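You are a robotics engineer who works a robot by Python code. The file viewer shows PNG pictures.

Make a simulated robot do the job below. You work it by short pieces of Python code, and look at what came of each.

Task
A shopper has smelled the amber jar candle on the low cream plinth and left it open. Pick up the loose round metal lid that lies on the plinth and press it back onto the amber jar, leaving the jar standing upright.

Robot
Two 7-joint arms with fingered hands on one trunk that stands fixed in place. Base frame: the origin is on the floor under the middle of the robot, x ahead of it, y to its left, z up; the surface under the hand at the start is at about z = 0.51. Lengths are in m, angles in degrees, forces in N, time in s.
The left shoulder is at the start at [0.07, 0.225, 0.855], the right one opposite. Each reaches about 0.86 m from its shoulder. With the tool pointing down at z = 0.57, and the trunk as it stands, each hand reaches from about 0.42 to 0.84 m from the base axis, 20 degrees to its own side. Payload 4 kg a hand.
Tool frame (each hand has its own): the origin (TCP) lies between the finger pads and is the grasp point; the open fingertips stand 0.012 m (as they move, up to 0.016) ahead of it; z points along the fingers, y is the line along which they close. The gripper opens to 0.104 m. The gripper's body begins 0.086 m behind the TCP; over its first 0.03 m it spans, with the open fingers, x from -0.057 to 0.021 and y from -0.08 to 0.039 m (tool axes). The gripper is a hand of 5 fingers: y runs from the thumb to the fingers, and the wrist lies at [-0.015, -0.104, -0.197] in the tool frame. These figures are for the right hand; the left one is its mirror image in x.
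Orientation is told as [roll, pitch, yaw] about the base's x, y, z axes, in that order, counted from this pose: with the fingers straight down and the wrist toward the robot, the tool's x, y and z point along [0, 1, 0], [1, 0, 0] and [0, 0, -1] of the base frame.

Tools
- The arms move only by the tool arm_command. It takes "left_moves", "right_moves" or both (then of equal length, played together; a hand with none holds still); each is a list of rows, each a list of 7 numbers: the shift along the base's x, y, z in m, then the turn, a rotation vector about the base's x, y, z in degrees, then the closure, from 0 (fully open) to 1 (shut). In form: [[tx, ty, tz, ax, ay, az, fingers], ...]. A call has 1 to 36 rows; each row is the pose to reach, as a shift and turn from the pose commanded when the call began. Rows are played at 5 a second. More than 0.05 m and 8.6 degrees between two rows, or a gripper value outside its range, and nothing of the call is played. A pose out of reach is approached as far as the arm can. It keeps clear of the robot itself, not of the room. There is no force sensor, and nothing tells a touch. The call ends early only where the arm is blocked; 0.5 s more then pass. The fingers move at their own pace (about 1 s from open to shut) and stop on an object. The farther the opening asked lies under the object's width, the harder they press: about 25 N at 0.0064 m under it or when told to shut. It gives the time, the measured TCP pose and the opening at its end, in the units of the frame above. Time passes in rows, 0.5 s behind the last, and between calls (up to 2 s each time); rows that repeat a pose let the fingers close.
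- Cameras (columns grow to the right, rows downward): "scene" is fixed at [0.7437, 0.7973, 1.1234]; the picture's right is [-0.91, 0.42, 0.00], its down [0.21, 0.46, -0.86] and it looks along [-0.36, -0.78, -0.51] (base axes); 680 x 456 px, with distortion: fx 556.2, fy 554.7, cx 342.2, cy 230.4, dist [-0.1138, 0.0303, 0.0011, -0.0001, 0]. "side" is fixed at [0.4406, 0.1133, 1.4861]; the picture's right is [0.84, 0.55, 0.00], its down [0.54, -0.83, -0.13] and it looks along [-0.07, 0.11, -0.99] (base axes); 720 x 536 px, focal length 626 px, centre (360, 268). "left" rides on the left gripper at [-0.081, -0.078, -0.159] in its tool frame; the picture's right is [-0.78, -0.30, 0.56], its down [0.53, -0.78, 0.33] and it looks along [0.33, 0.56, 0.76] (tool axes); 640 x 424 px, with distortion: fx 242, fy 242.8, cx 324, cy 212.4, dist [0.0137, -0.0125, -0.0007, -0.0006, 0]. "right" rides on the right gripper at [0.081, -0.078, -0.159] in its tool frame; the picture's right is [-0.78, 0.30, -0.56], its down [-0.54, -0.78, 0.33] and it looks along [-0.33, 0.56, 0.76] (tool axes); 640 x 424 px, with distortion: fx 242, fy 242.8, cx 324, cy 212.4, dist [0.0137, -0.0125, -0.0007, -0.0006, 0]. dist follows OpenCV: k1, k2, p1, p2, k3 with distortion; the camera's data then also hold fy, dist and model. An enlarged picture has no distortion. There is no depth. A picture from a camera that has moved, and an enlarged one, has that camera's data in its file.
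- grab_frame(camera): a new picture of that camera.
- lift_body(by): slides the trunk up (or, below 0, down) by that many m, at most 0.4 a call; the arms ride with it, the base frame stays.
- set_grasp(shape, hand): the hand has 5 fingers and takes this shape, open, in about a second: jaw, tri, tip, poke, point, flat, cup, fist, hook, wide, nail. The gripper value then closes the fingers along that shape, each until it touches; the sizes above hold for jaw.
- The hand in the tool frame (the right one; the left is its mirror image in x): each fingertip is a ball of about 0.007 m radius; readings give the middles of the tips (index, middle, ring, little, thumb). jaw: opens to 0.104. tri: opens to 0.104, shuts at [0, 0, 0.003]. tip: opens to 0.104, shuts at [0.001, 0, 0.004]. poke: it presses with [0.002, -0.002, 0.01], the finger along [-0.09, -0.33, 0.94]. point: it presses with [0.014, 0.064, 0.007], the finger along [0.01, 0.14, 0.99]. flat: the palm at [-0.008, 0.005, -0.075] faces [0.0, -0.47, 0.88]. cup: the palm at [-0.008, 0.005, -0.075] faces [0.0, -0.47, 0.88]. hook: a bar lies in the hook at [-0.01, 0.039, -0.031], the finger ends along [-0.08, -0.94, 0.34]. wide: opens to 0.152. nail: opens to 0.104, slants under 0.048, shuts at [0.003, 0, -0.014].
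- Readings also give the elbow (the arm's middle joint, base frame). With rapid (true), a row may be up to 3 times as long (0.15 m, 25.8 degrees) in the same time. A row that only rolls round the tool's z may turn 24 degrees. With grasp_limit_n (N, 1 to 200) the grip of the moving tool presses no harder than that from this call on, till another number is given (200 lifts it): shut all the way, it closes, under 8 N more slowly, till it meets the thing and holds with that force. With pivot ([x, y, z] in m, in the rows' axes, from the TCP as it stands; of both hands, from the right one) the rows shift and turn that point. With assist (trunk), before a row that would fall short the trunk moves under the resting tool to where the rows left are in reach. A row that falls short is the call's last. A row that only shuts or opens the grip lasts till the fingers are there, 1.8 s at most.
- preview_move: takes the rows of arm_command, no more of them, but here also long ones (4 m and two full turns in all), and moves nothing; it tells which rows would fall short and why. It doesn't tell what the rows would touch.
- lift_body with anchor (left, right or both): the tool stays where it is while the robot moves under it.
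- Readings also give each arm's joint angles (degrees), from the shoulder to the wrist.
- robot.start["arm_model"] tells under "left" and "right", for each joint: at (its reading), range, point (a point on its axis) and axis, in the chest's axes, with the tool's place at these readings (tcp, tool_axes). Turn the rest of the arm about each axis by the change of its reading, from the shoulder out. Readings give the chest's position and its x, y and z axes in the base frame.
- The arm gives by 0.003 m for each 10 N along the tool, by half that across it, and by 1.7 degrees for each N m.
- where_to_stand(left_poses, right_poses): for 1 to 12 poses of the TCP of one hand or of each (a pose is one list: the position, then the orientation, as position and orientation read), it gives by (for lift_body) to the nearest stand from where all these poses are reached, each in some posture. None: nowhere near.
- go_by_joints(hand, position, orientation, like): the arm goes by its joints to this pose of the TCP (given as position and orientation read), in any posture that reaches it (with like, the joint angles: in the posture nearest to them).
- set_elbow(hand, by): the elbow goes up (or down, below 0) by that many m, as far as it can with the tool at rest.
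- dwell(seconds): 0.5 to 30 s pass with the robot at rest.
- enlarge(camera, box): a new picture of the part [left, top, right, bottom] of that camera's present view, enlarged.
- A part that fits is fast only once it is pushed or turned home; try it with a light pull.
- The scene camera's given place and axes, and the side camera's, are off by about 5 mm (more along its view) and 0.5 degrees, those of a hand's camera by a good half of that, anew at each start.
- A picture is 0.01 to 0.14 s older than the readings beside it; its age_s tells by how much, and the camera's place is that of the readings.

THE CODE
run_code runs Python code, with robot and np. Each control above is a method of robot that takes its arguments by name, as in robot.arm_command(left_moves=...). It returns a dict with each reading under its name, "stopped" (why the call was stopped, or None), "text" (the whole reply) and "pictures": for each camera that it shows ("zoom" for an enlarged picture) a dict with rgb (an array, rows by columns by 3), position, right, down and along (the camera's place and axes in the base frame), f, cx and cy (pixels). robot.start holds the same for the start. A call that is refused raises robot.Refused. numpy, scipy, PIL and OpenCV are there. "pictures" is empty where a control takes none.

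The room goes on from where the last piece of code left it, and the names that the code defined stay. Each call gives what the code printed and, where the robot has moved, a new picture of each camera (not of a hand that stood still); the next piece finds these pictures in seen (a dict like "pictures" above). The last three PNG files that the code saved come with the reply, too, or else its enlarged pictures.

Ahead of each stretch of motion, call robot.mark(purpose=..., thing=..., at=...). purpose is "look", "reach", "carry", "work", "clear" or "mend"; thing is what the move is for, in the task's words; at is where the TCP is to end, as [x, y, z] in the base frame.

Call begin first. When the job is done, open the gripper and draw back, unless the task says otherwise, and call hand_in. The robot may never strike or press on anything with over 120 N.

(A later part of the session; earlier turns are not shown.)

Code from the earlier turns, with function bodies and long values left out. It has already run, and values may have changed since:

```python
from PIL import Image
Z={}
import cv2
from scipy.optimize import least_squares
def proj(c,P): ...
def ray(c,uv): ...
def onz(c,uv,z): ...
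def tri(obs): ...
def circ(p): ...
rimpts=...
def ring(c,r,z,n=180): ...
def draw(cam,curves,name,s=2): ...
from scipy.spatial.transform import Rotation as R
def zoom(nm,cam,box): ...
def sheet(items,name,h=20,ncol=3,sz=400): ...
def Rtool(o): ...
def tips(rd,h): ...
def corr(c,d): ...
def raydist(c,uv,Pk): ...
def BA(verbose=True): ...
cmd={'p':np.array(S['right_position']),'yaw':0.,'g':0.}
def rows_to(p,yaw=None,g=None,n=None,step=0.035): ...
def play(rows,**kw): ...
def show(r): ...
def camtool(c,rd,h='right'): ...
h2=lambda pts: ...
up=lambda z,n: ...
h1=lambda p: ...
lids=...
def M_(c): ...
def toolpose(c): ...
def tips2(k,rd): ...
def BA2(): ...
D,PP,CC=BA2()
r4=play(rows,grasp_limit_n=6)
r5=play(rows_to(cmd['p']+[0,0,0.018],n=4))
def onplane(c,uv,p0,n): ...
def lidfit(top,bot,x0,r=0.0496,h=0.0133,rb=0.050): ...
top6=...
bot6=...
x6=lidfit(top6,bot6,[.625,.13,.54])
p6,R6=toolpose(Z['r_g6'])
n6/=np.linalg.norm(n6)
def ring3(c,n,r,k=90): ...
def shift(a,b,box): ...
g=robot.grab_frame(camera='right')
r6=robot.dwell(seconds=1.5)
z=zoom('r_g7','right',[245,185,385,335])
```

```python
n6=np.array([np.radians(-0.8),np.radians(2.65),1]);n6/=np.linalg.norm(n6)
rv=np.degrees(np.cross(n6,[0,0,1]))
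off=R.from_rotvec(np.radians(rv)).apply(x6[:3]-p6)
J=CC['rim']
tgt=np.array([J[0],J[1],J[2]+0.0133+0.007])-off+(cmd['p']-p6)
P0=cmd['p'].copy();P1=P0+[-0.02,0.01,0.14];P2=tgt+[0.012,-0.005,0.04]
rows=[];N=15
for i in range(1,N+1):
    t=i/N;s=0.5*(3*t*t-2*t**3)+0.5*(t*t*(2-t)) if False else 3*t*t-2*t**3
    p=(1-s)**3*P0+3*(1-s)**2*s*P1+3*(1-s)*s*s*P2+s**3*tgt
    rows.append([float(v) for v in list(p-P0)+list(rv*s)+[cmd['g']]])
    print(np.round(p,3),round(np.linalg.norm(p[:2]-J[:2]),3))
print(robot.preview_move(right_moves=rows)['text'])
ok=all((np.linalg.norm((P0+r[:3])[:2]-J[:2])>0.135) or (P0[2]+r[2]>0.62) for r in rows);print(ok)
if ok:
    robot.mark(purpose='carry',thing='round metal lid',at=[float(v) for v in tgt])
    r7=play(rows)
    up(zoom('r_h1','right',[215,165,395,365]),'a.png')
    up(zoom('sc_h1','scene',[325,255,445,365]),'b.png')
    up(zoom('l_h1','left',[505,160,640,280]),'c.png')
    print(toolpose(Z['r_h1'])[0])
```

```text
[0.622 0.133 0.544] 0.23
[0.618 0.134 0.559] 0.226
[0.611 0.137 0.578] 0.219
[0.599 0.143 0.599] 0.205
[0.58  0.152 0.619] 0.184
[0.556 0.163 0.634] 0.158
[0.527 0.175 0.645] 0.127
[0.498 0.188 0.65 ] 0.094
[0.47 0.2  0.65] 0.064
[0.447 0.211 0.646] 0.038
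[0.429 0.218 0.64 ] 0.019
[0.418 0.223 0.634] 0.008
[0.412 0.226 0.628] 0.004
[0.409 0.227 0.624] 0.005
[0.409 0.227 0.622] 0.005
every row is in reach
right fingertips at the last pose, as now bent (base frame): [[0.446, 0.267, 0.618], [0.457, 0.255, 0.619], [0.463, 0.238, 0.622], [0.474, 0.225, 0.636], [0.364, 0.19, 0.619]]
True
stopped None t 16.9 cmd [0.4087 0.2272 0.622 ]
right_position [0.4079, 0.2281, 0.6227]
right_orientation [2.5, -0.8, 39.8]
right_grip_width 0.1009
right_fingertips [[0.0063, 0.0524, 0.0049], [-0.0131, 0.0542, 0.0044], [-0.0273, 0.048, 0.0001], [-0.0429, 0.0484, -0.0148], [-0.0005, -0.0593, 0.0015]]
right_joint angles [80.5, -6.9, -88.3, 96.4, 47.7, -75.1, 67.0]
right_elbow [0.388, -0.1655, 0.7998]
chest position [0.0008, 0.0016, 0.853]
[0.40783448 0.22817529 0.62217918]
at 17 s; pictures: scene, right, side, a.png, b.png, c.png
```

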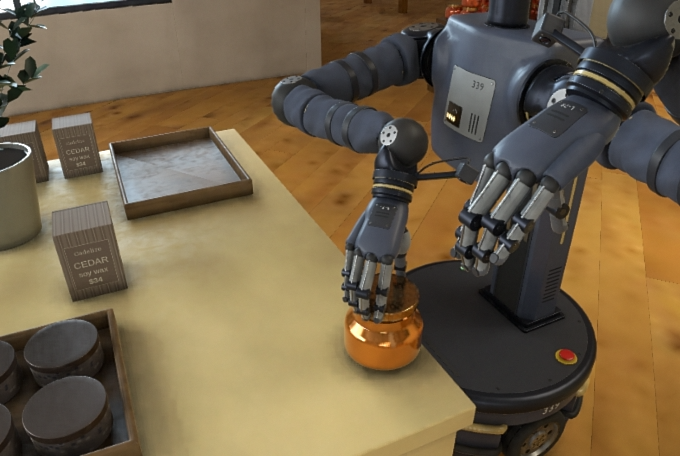

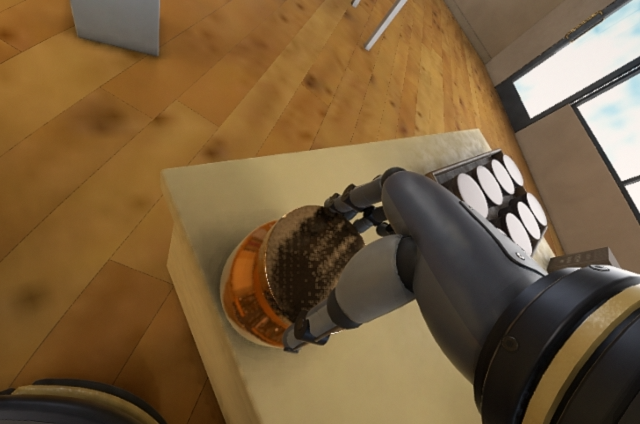

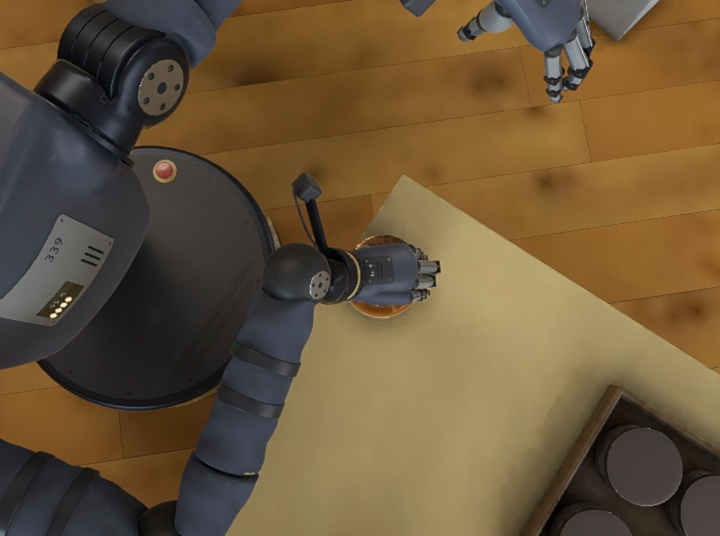

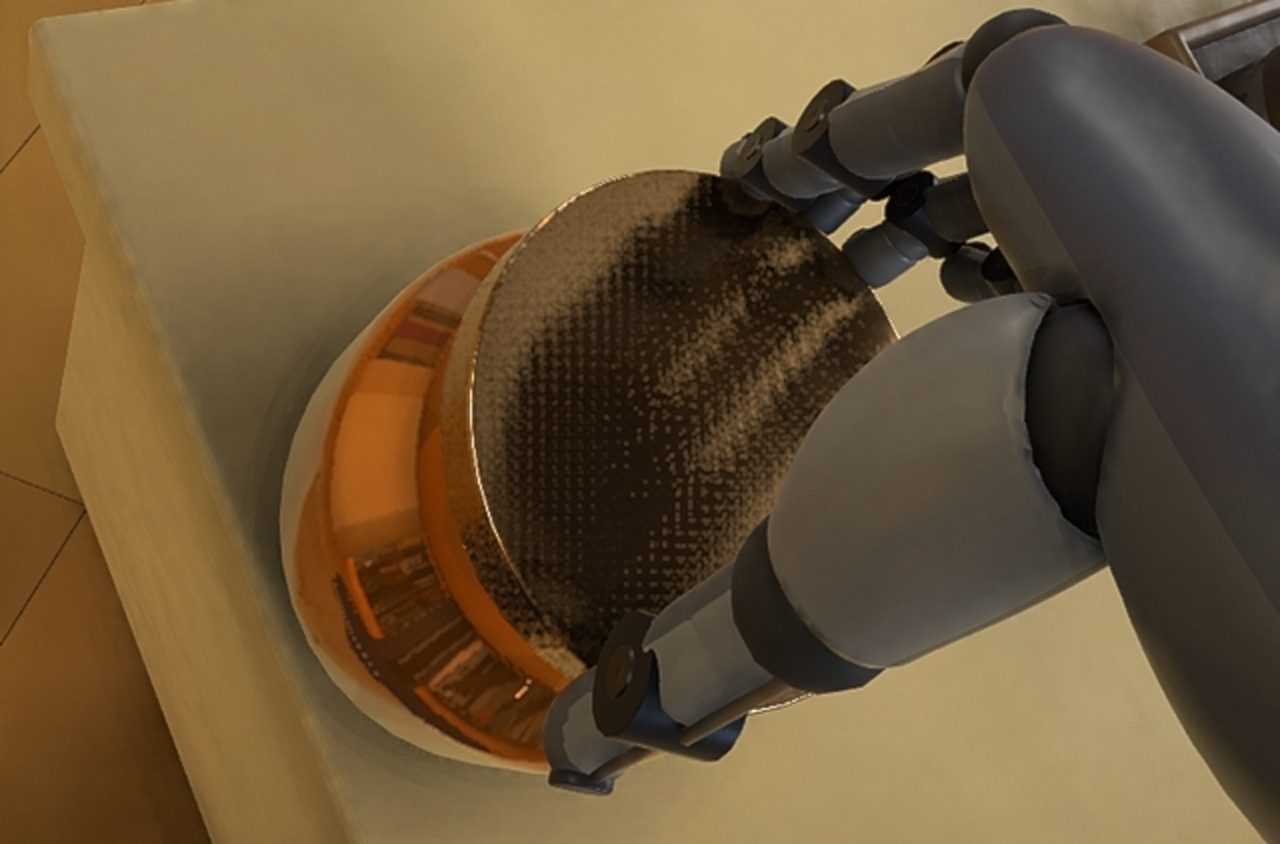

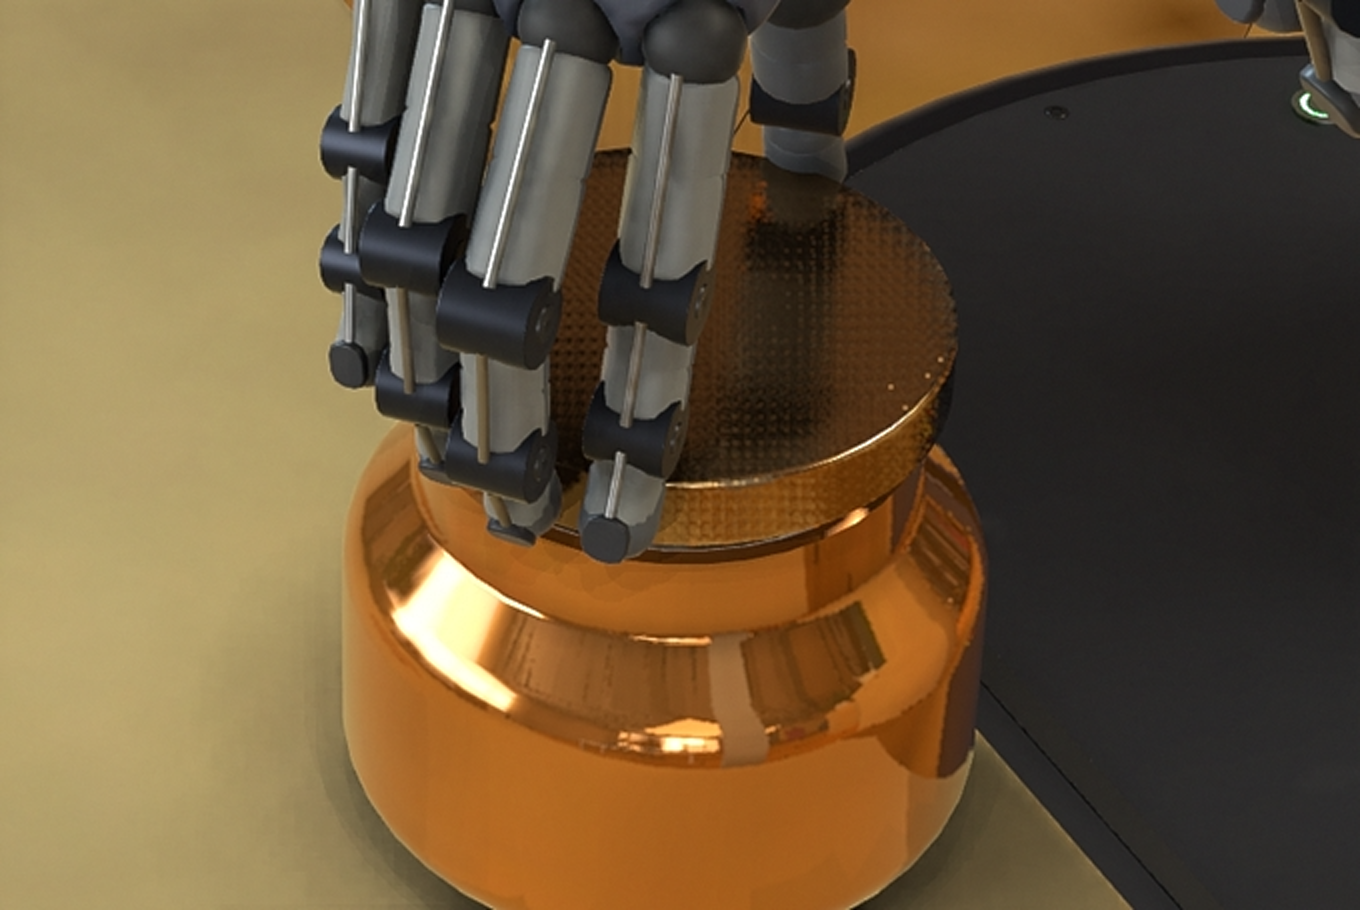

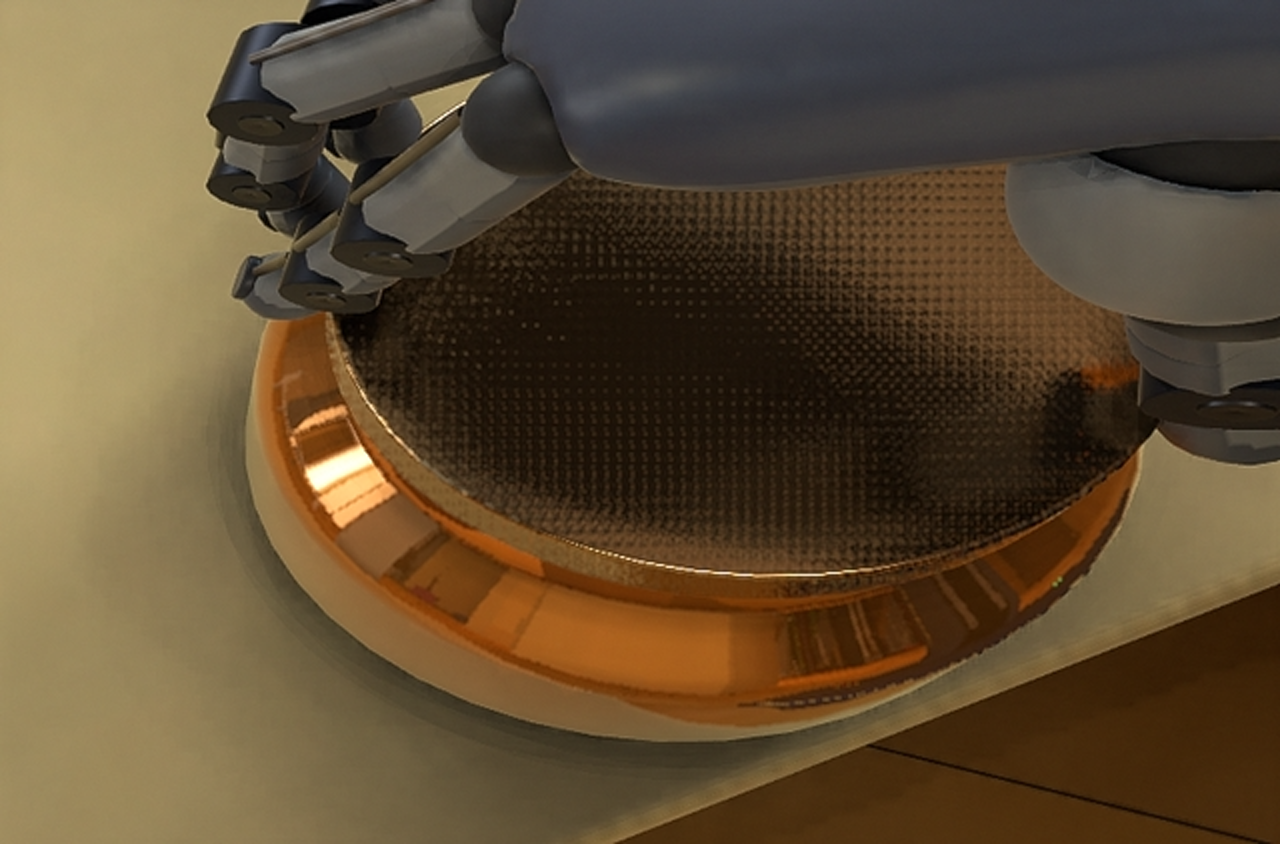

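```python
zoom('sd_h1','side',[335,220,445,330])
top7={'r_h1':h2([(471,420),(476,340),(495,280),(525,233),(565,202),(620,177),(670,170),(715,176),(815,225),(875,292),(897,335),(770,708),(805,697),(540,612),(510,565),(485,505)]),
'sc_h1':h2([(610,150),(740,153),(860,190),(915,235),(948,285),(957,330),(935,390),(890,432),(830,463),(760,480),(690,486),(570,470)]),
'l_h1':h2([(333,325),(352,375),(400,440),(470,495),(560,538),(650,563),(750,575),(850,572),(940,557),(1020,528),(1090,488),(1145,440),(445,117)])}
bot7={'r_h1':h2([(443,420),(449,360),(447,480),(465,545),(500,605),(545,655)]),
'sc_h1':h2([(680,546),(760,540),(830,521),(890,490),(930,448),(565,530)]),
'l_h1':h2([(345,400),(390,462),(460,517),(545,560),(630,585)])}
lidfit(top7,{},[.41,.222,.62]);x7=lidfit(top7,bot7,[.41,.222,.62])
p7,R7=toolpose(Z['r_h1']);n7=np.r_[x7[3:],1];n7/=np.linalg.norm(n7)
print('in tool',R7.T@(x7[:3]-p7),np.degrees(R7.T@n7))
print('jar',J)
for k,v in rimpts.items(): print(k,circ(onz(corr(Z[k],D[Z[k]['cam']]),v,J[2])))
for k,v in top7.items():
    p=onplane(corr(Z[k],D[Z[k]['cam']]),v,x7[:3],n7);print(k,circ(p))
for k,nm in(('r_h1','a.png'),('sd_h1','b.png'),('sc_h1','c.png')):
    draw(corr(Z[k],D[Z[k]['cam']]),[(ring3(x7[:3],n7,.0496),(0,255,0)),(ring3(x7[:3]-n7*.0133,n7,.05),(0,0,255)),(ring(J,J[3],J[2]-.0168,90),(0,255,255)),(ring(J,J[3],J[2],90),(255,255,255))],nm)
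```

```text
top centre [0.4094 0.2235 0.6226] normal deg [0.52 0.23] rms mm 0.45 sd [0.1  0.12 0.13] [0.22 0.2 ]
top centre [0.4094 0.2234 0.6226] normal deg [0.53 0.16] rms mm 0.42 sd [0.08 0.1  0.11] [0.2  0.18]
in tool [-0.00469419 -0.0018557  -0.0006326 ] [  2.28663123   1.26863925 -57.23607448]
jar [0.40993707 0.22231012 0.60152601 0.04652267]
sc_jar (array([0.40982994, 0.22236371]), np.float64(0.0468369545033282), np.float64(0.00038489172959571387))
sd_jar (array([0.40999128, 0.2222546 ]), np.float64(0.046131705040162375), np.float64(0.00022530301649991406))
l_jar (array([0.40997552, 0.22234184]), np.float64(0.04660466123267314), np.float64(0.0007309354920123981))
r_h1 (array([0.40903739, 0.22342658]), np.float64(0.049903350737842314), np.float64(0.0002622025816268042))
sc_h1 (array([0.40952963, 0.22340275]), np.float64(0.04970598523686746), np.float64(0.00022690860257260168))
l_h1 (array([0.41012123, 0.22313271]), np.float64(0.04982394393191295), np.float64(0.00024219505990132016))
at 17 s; pictures: a.png, b.png, c.png
```

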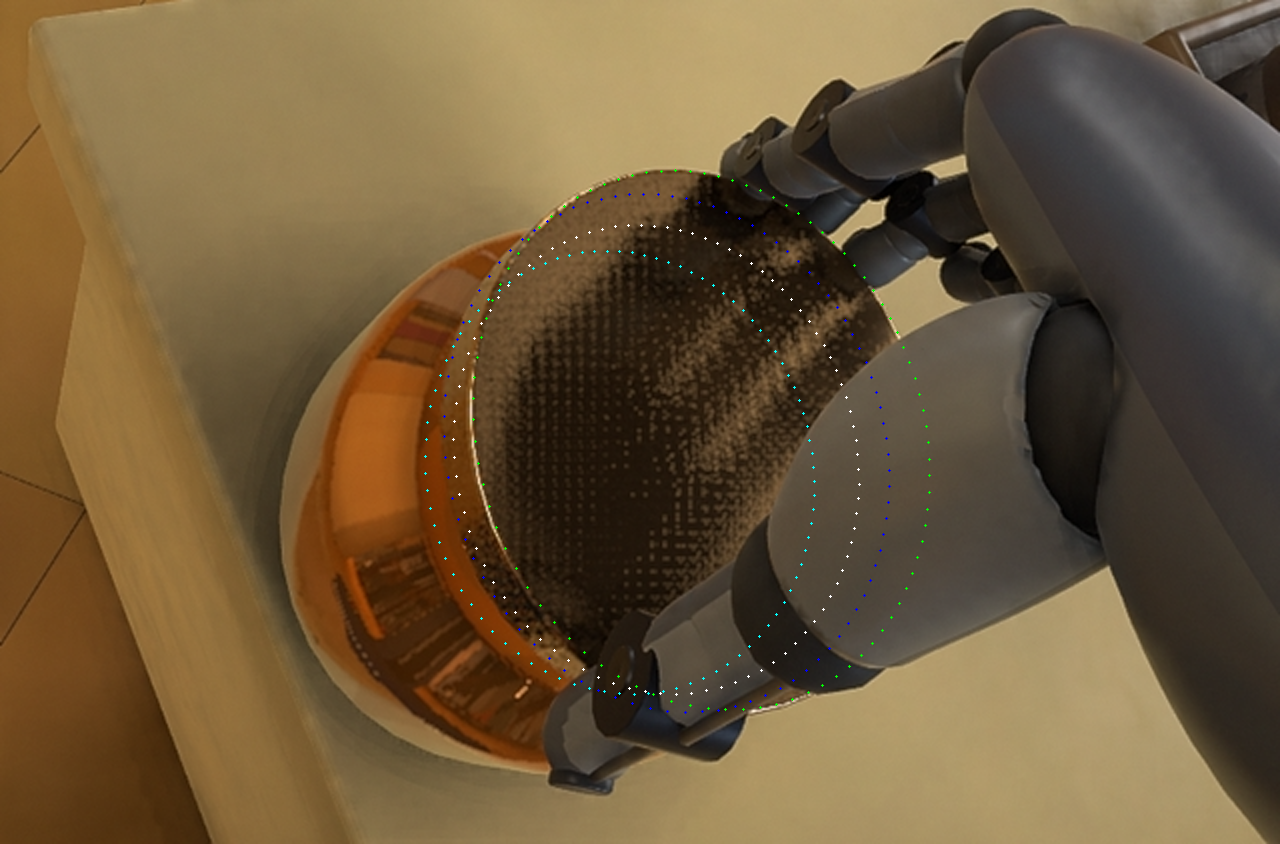

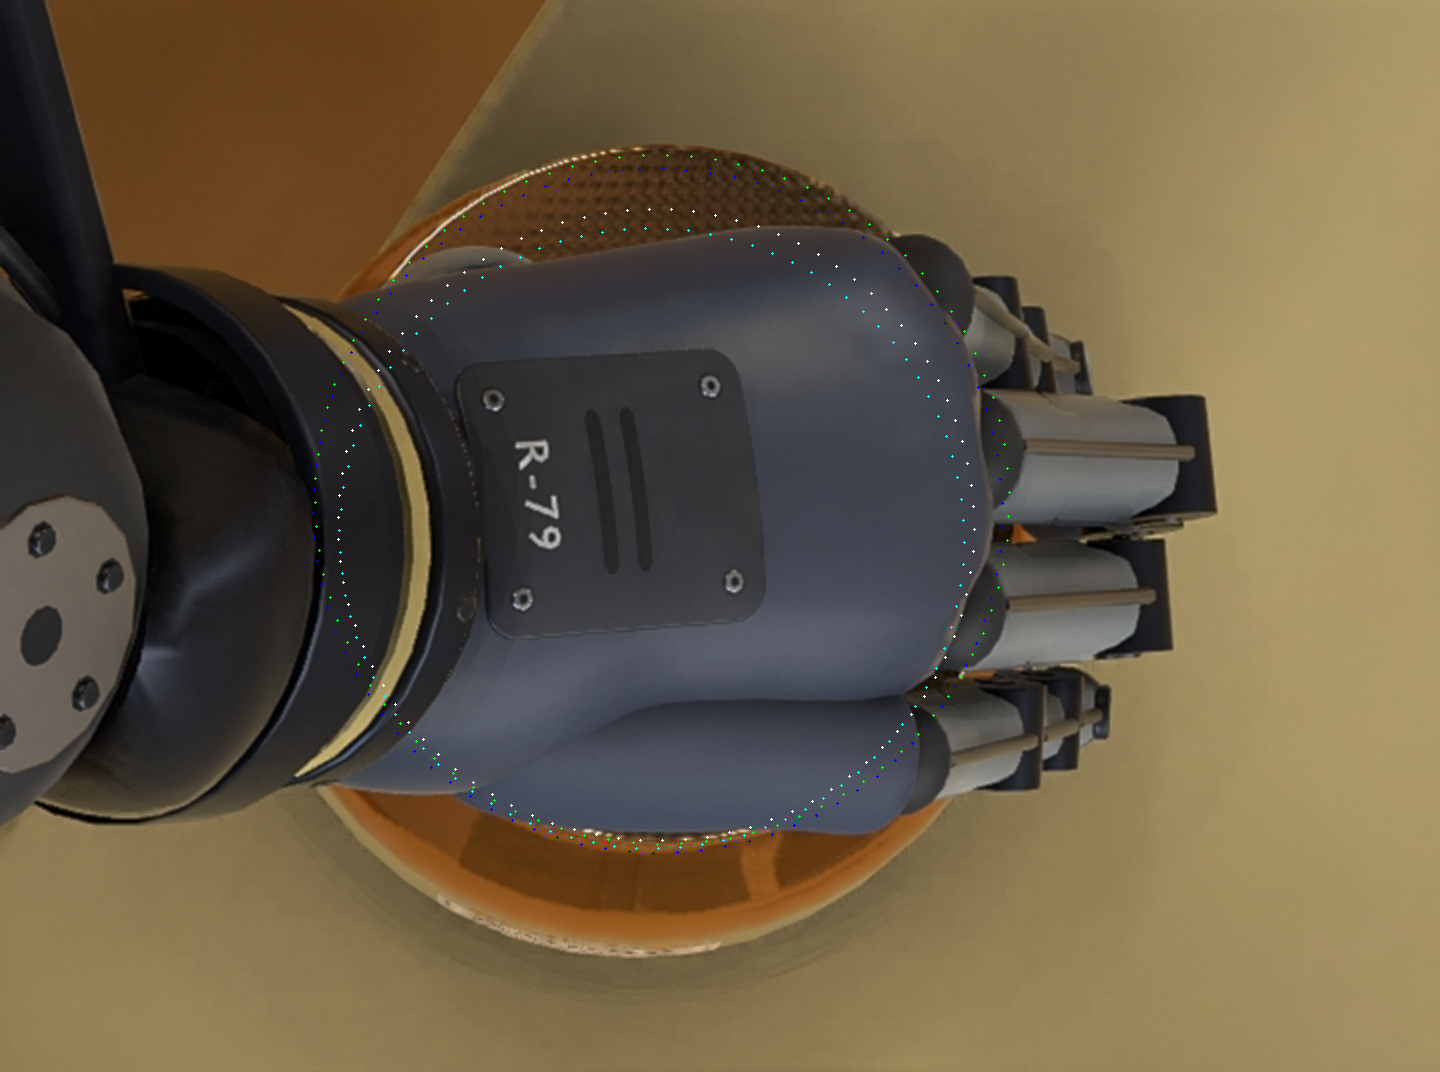

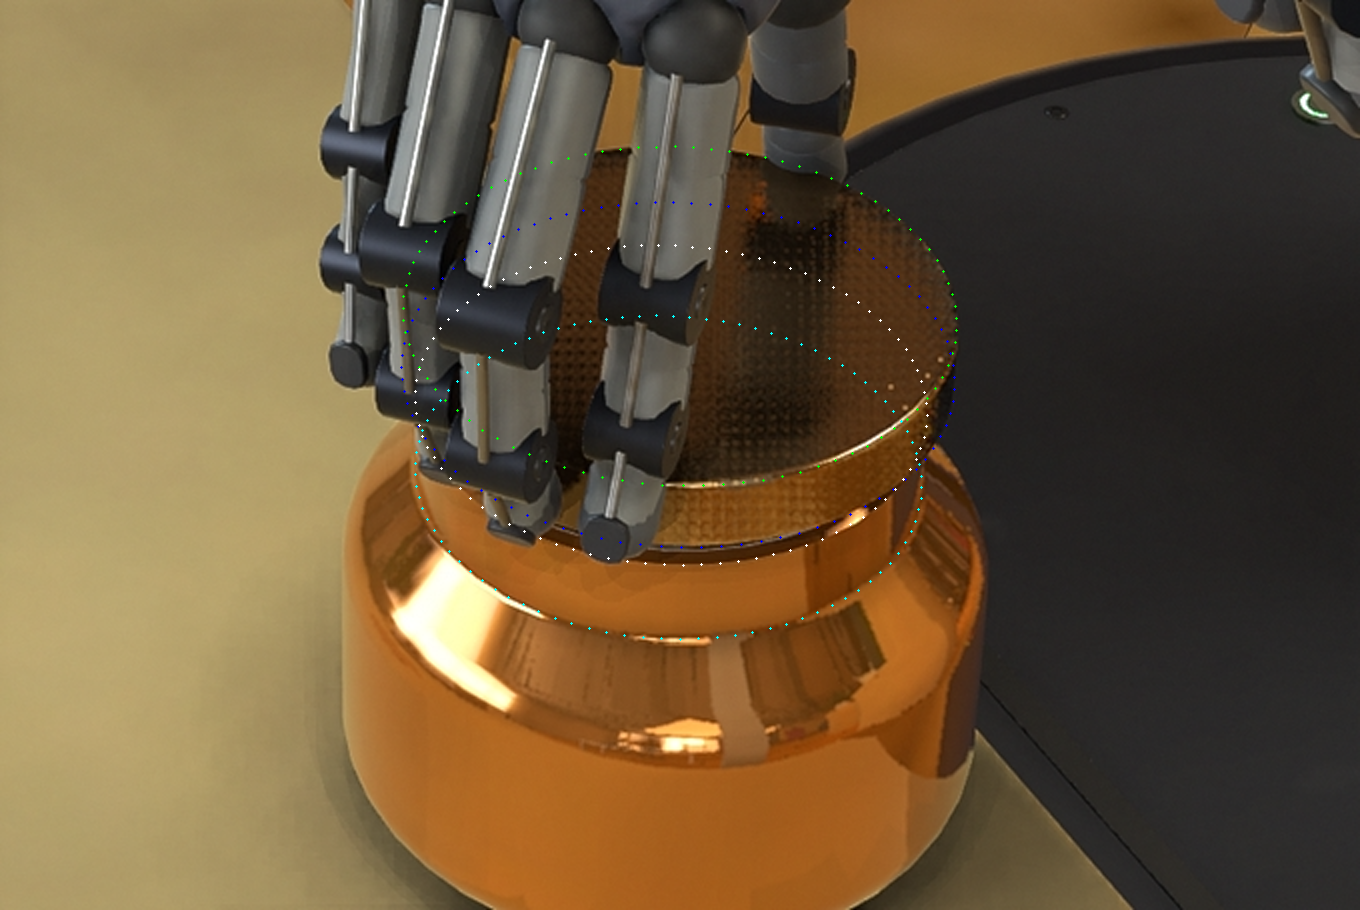

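```python
for k,nm in(('sd_jar','a.png'),('l_jar','b.png')):
    draw(corr(Z[k],D[Z[k]['cam']]),[(ring(J,J[3],J[2],90),(0,255,0)),(ring(J,J[3]-.003,J[2],90),(0,255,255)),(np.array([[J[0],J[1],0.5844]]),(255,0,0))],nm)
up(Z['sd_h1'],'c.png')
top7['sd_h1']=h2([(395,277),(440,222),(490,186),(560,159),(620,148),(680,145),(740,152),(800,174),(850,200),(890,234),(590,832),(660,838),(740,833)])
p=onz(corr(Z['sd_h1'],D['side']),top7['sd_h1'],x7[2]);print(circ(p))
x7=lidfit(top7,bot7,[.41,.222,.62])
```

```text
(array([0.40898872, 0.22430017]), np.float64(0.04999252110089958), np.float64(0.0003374517043684643))
top centre [0.4093 0.2238 0.6229] normal deg [ 0.87 -0.13] rms mm 0.56 sd [0.1  0.1  0.14] [0.25 0.23]
at 17 s; pictures: a.png, b.png, c.png
```

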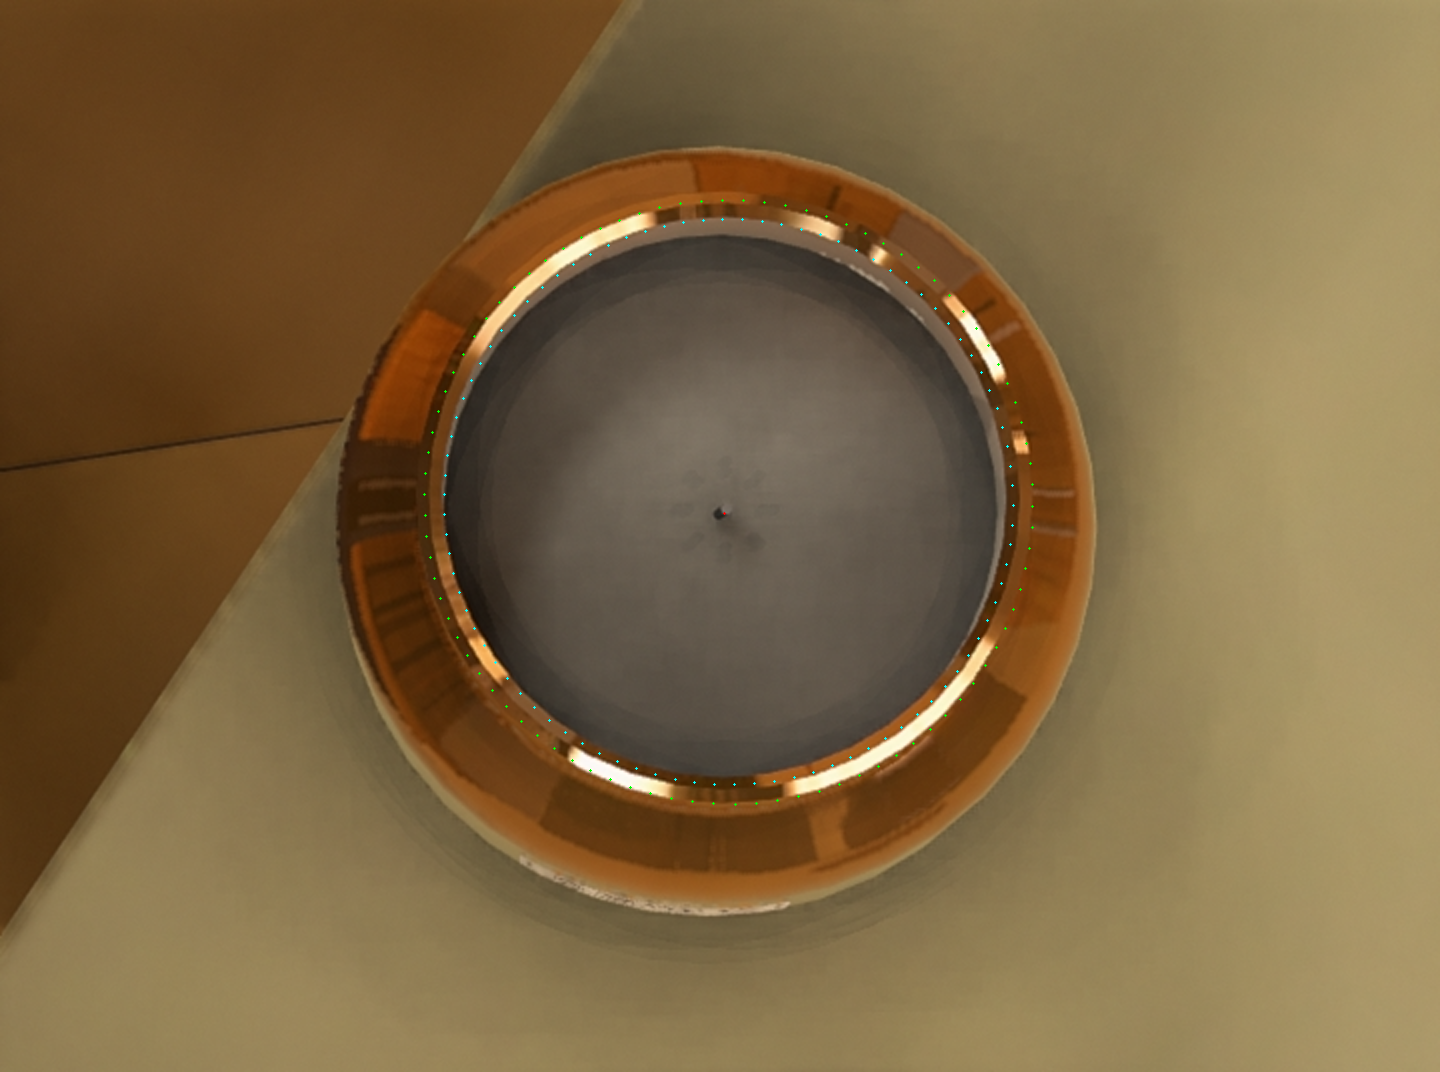

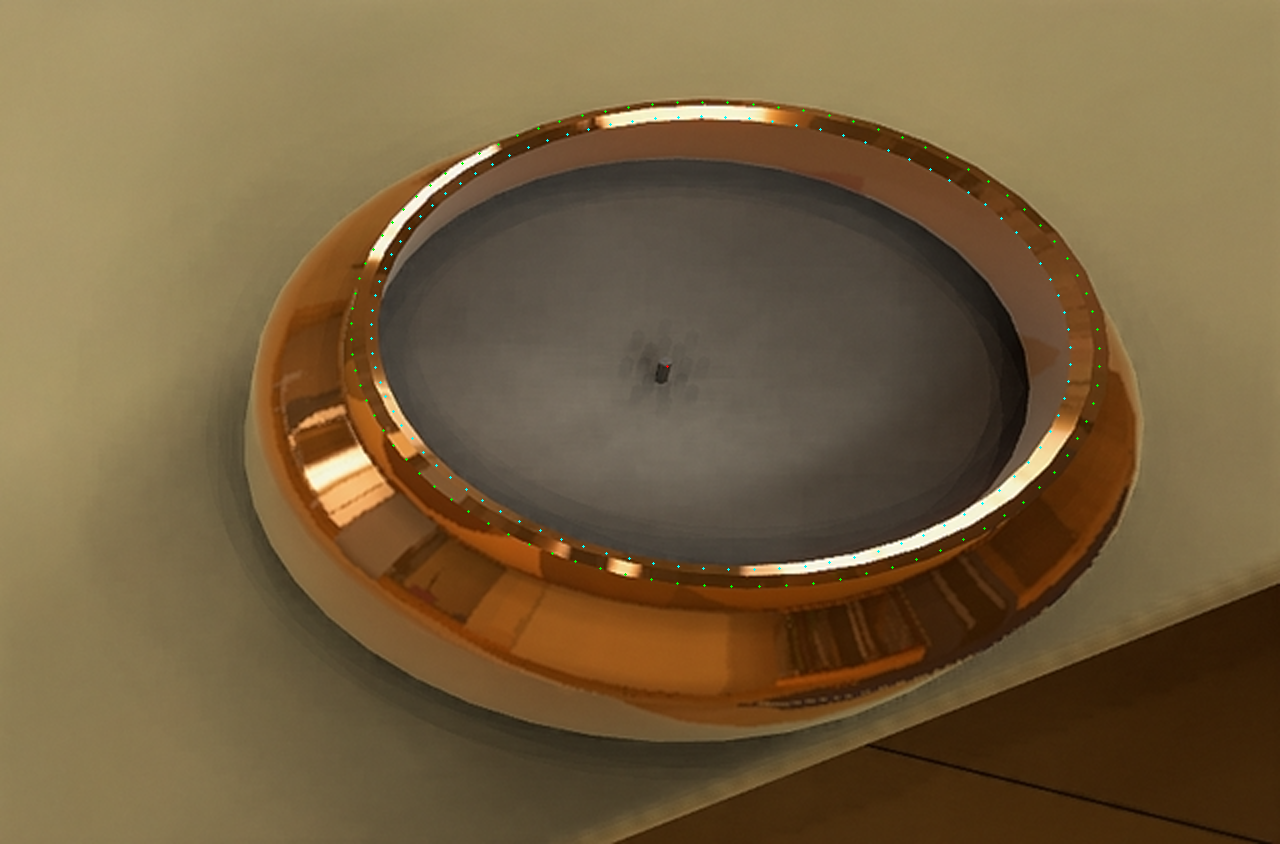

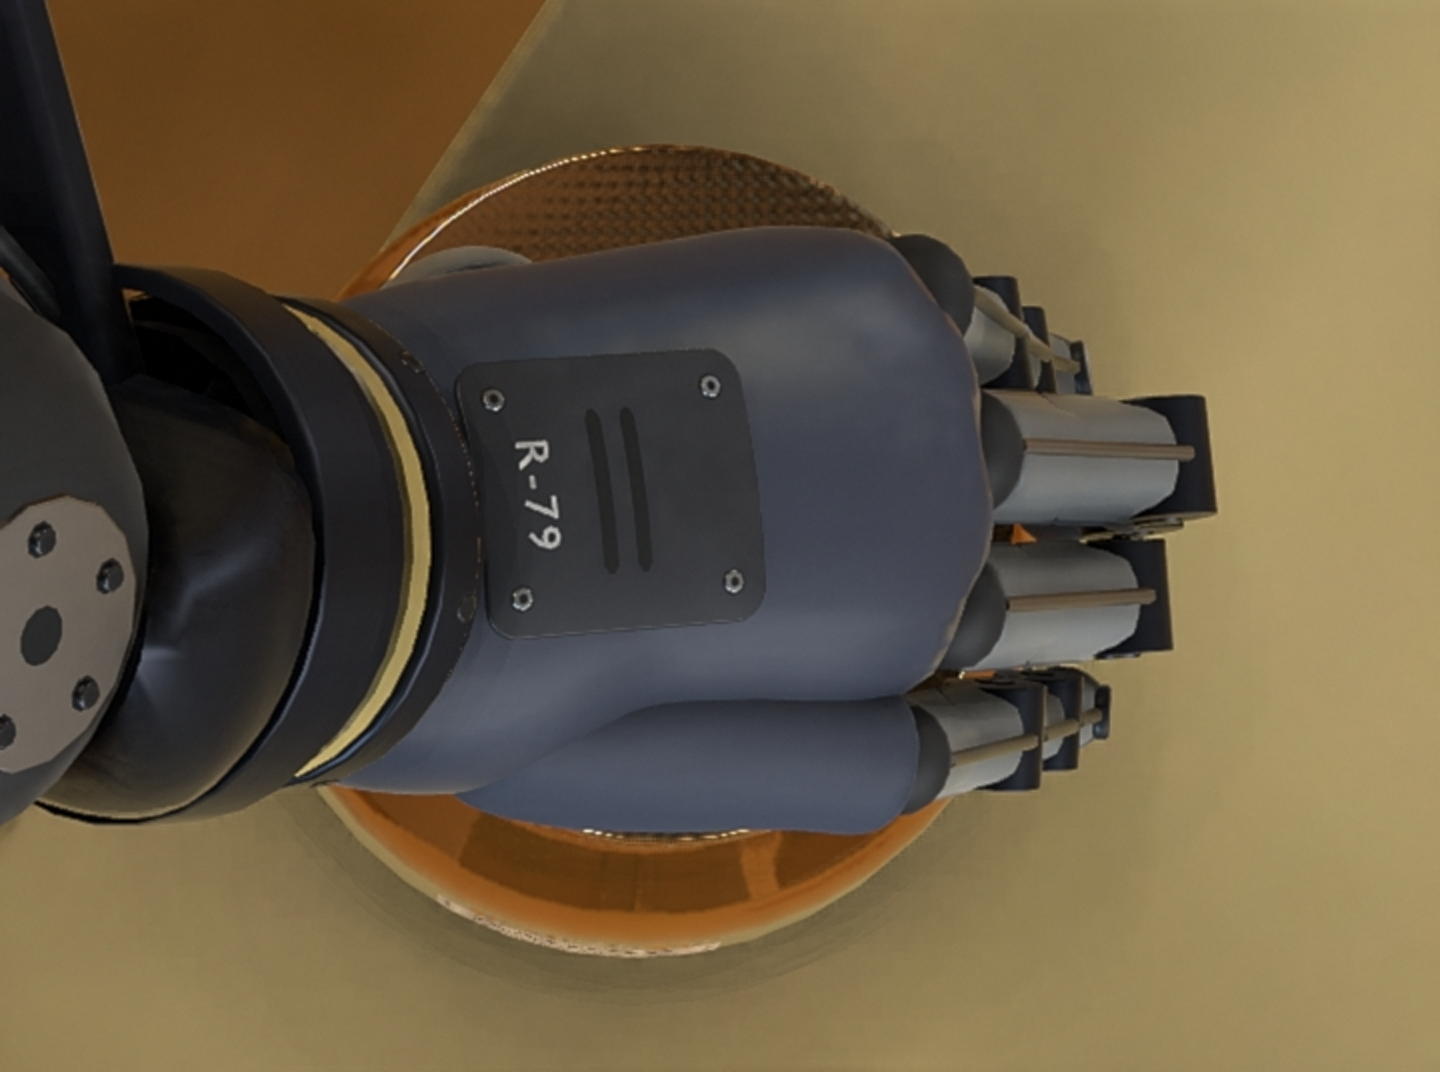

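```python
dx,dy=0.0007,-0.0015
rows=[[dx*a,dy*a,-z,0.1*a,-0.5*a,0,cmd['g']] for a,z in [(.6,.001),(1,.003),(1,.005),(1,.0075),(1,.010),(1,.0125),(1,.015)]]
robot.mark(purpose='carry',thing='round metal lid',at=[float(v) for v in cmd['p']+rows[-1][:3]])
r8=play(rows)
up(zoom('r_h2','right',[215,165,395,365]),'a.png')
up(zoom('sc_h2','scene',[325,265,445,375]),'b.png')
up(zoom('l_h2','left',[505,160,640,280]),'c.png')
zoom('sd_h2','side',[335,220,445,330])
print(toolpose(Z['r_h2'])[0])
```

```text
stopped None t 18.6 cmd [0.4094 0.2257 0.607 ]
right_position [0.4094, 0.2267, 0.6061]
right_orientation [2.2, -1.3, 40.0]
right_grip_width 0.101
right_fingertips [[0.006, 0.0542, 0.0044], [-0.0115, 0.0544, 0.0041], [-0.0268, 0.0494, 0.0011], [-0.0429, 0.0484, -0.0148], [-0.0005, -0.0593, 0.0015]]
right_joint angles [79.4, -6.7, -90.4, 96.2, 45.4, -73.4, 68.0]
right_elbow [0.3902, -0.168, 0.7924]
chest position [-0.0001, 0.0002, 0.8535]
[0.40961601 0.22852147 0.60593571]
at 19 s; pictures: scene, right, side, a.png, b.png, c.png
```

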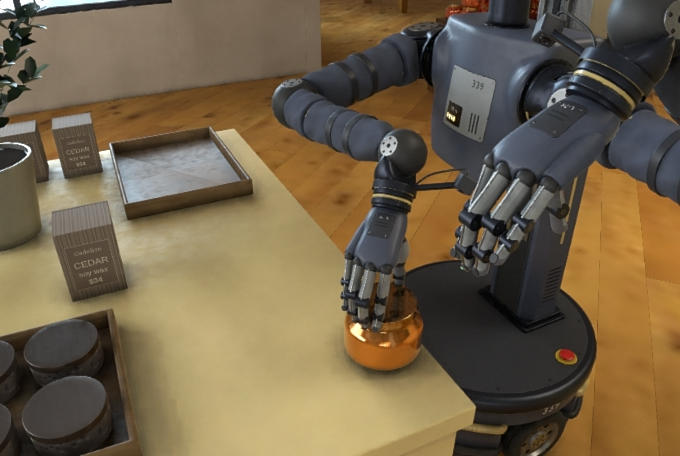

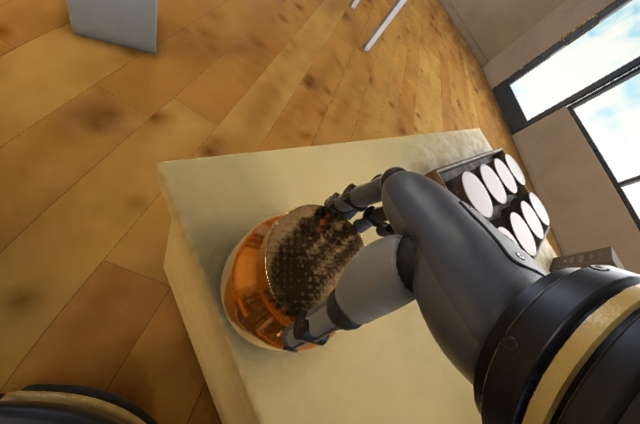

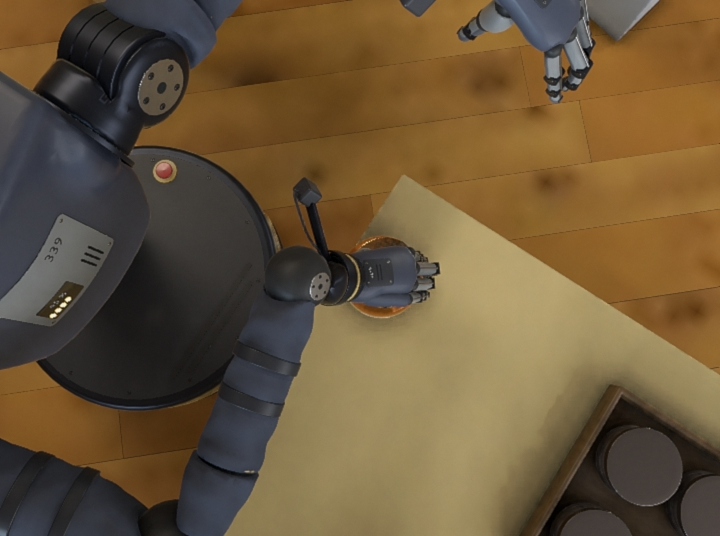

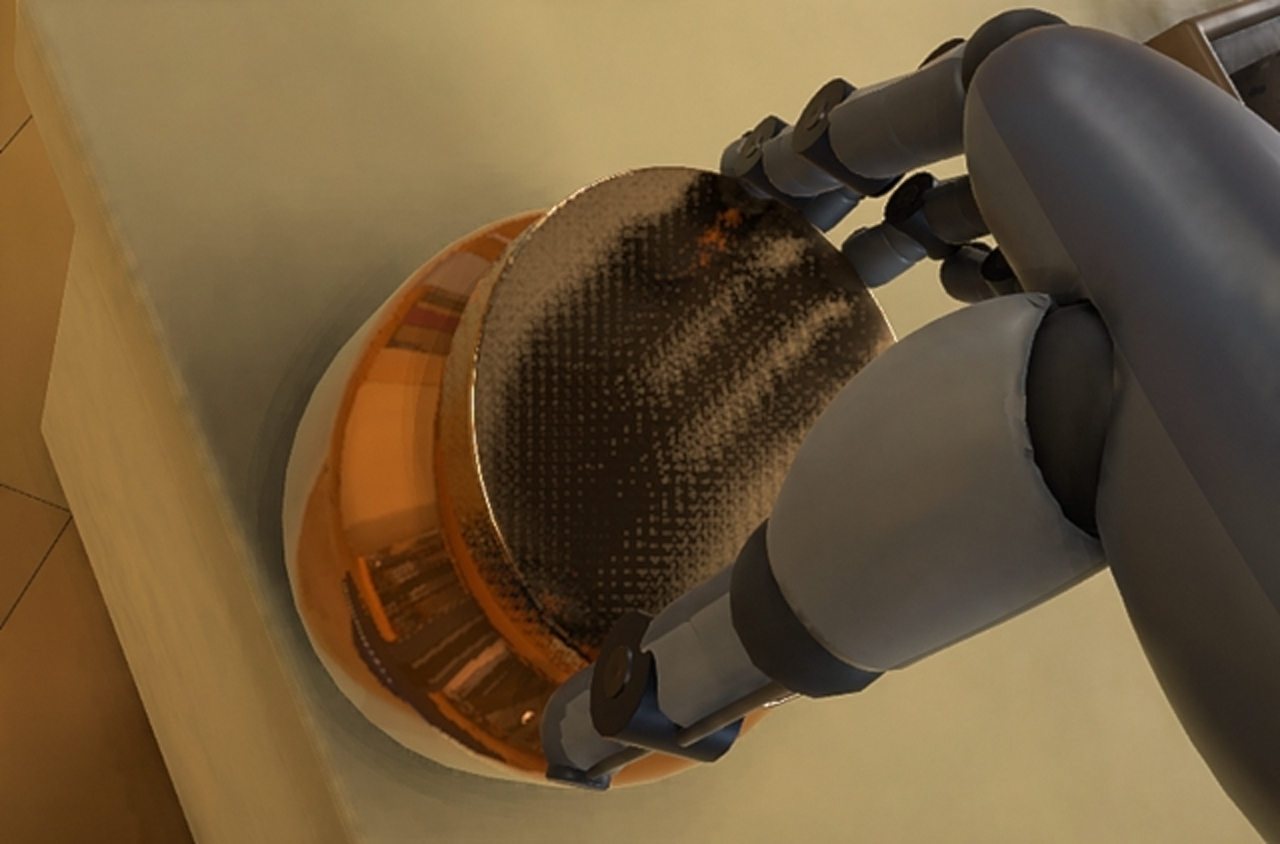

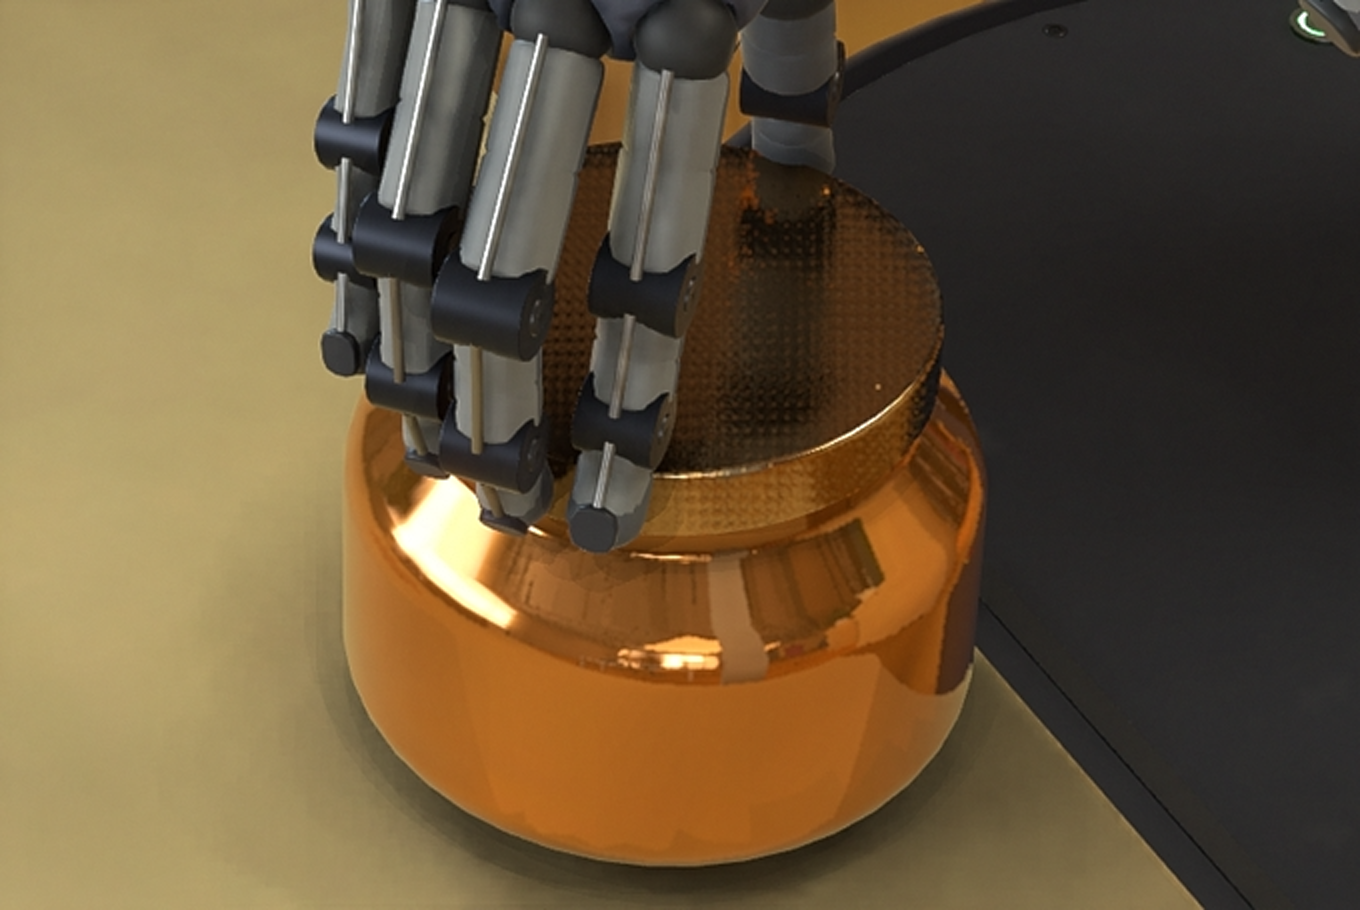

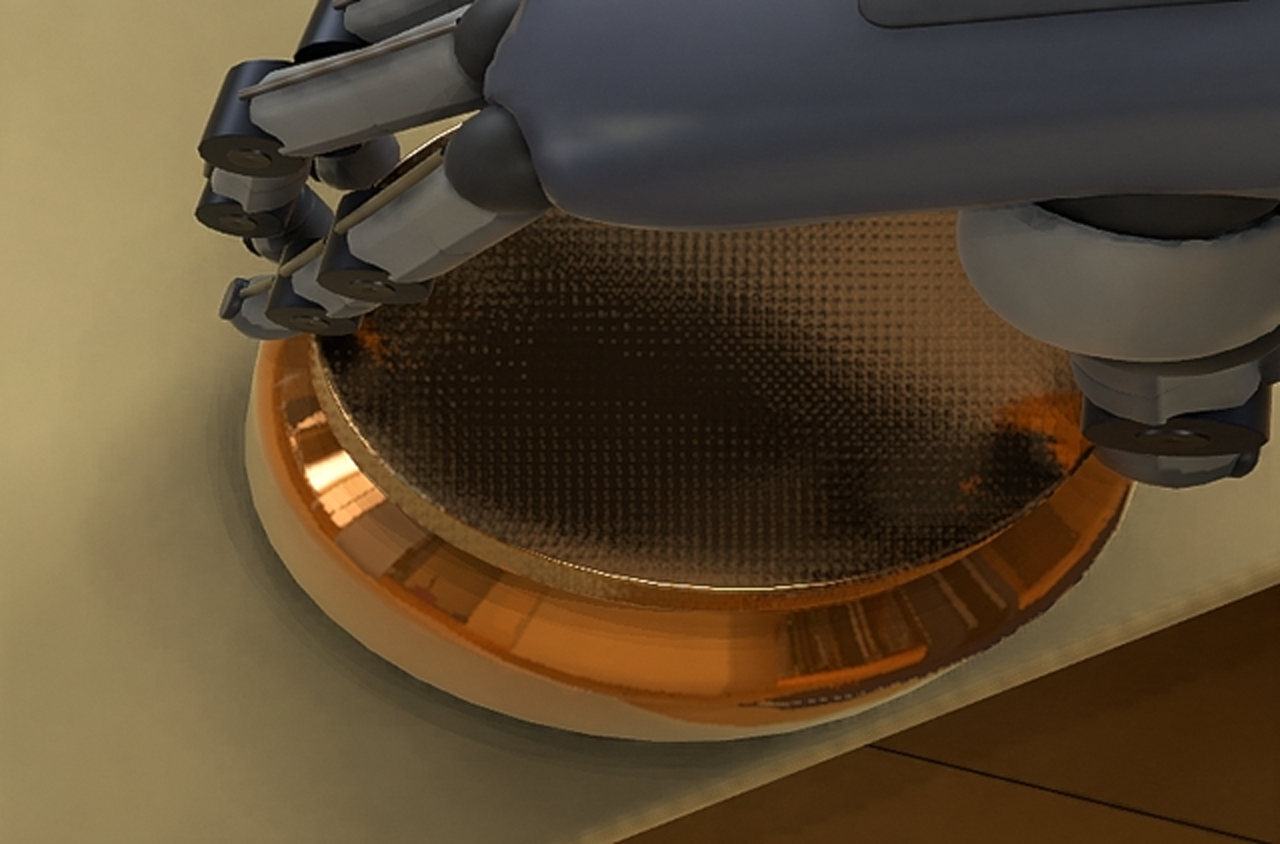

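```python
top8={'r_h2':h2([(473,410),(478,340),(497,278),(528,230),(567,199),(620,174),(670,167),(712,173),(815,225),(873,292),(894,335),(770,705),(795,697),(540,612),(510,565),(486,505)]),
'sc_h2':h2([(600,143),(740,148),(850,186),(900,226),(933,275),(943,320),(922,380),(880,418),(820,451),(750,470),(680,476),(565,461)]),
'l_h2':h2([(317,345),(333,400),(380,465),(450,517),(540,559),(630,581),(730,589),(820,585),(900,569),(980,540),(1045,498),(1088,455),(440,135)])}
bot8={'sc_h2':h2([(670,537),(750,530),(820,511),(880,479),(920,435)])}
x8=lidfit(top8,bot8,[.41,.222,.607])
n8=np.r_[x8[3:],1];n8/=np.linalg.norm(n8)
p8,R8=toolpose(Z['r_h2']);print('in tool',R8.T@(x8[:3]-p8),np.degrees(R8.T@n8),'top over rim',x8[2]-J[2])
for k,nm in(('l_h2','a.png'),('sd_h2','b.png'),('sc_h2','c.png')):
    draw(corr(Z[k],D[Z[k]['cam']]),[(ring3(x8[:3],n8,.0496),(0,255,0)),(ring(J,J[3],J[2]-.0168,90),(0,255,255))],nm)
```

```text
top centre [0.4112 0.224  0.6066] normal deg [ 0.42 -0.9 ] rms mm 0.49 sd [0.11 0.12 0.14] [0.23 0.21]
in tool [-0.00447993 -0.00170958 -0.00086301] [  1.26909928   1.1453957  -57.27026982] top over rim 0.005055557975953473
at 19 s; pictures: a.png, b.png, c.png
```

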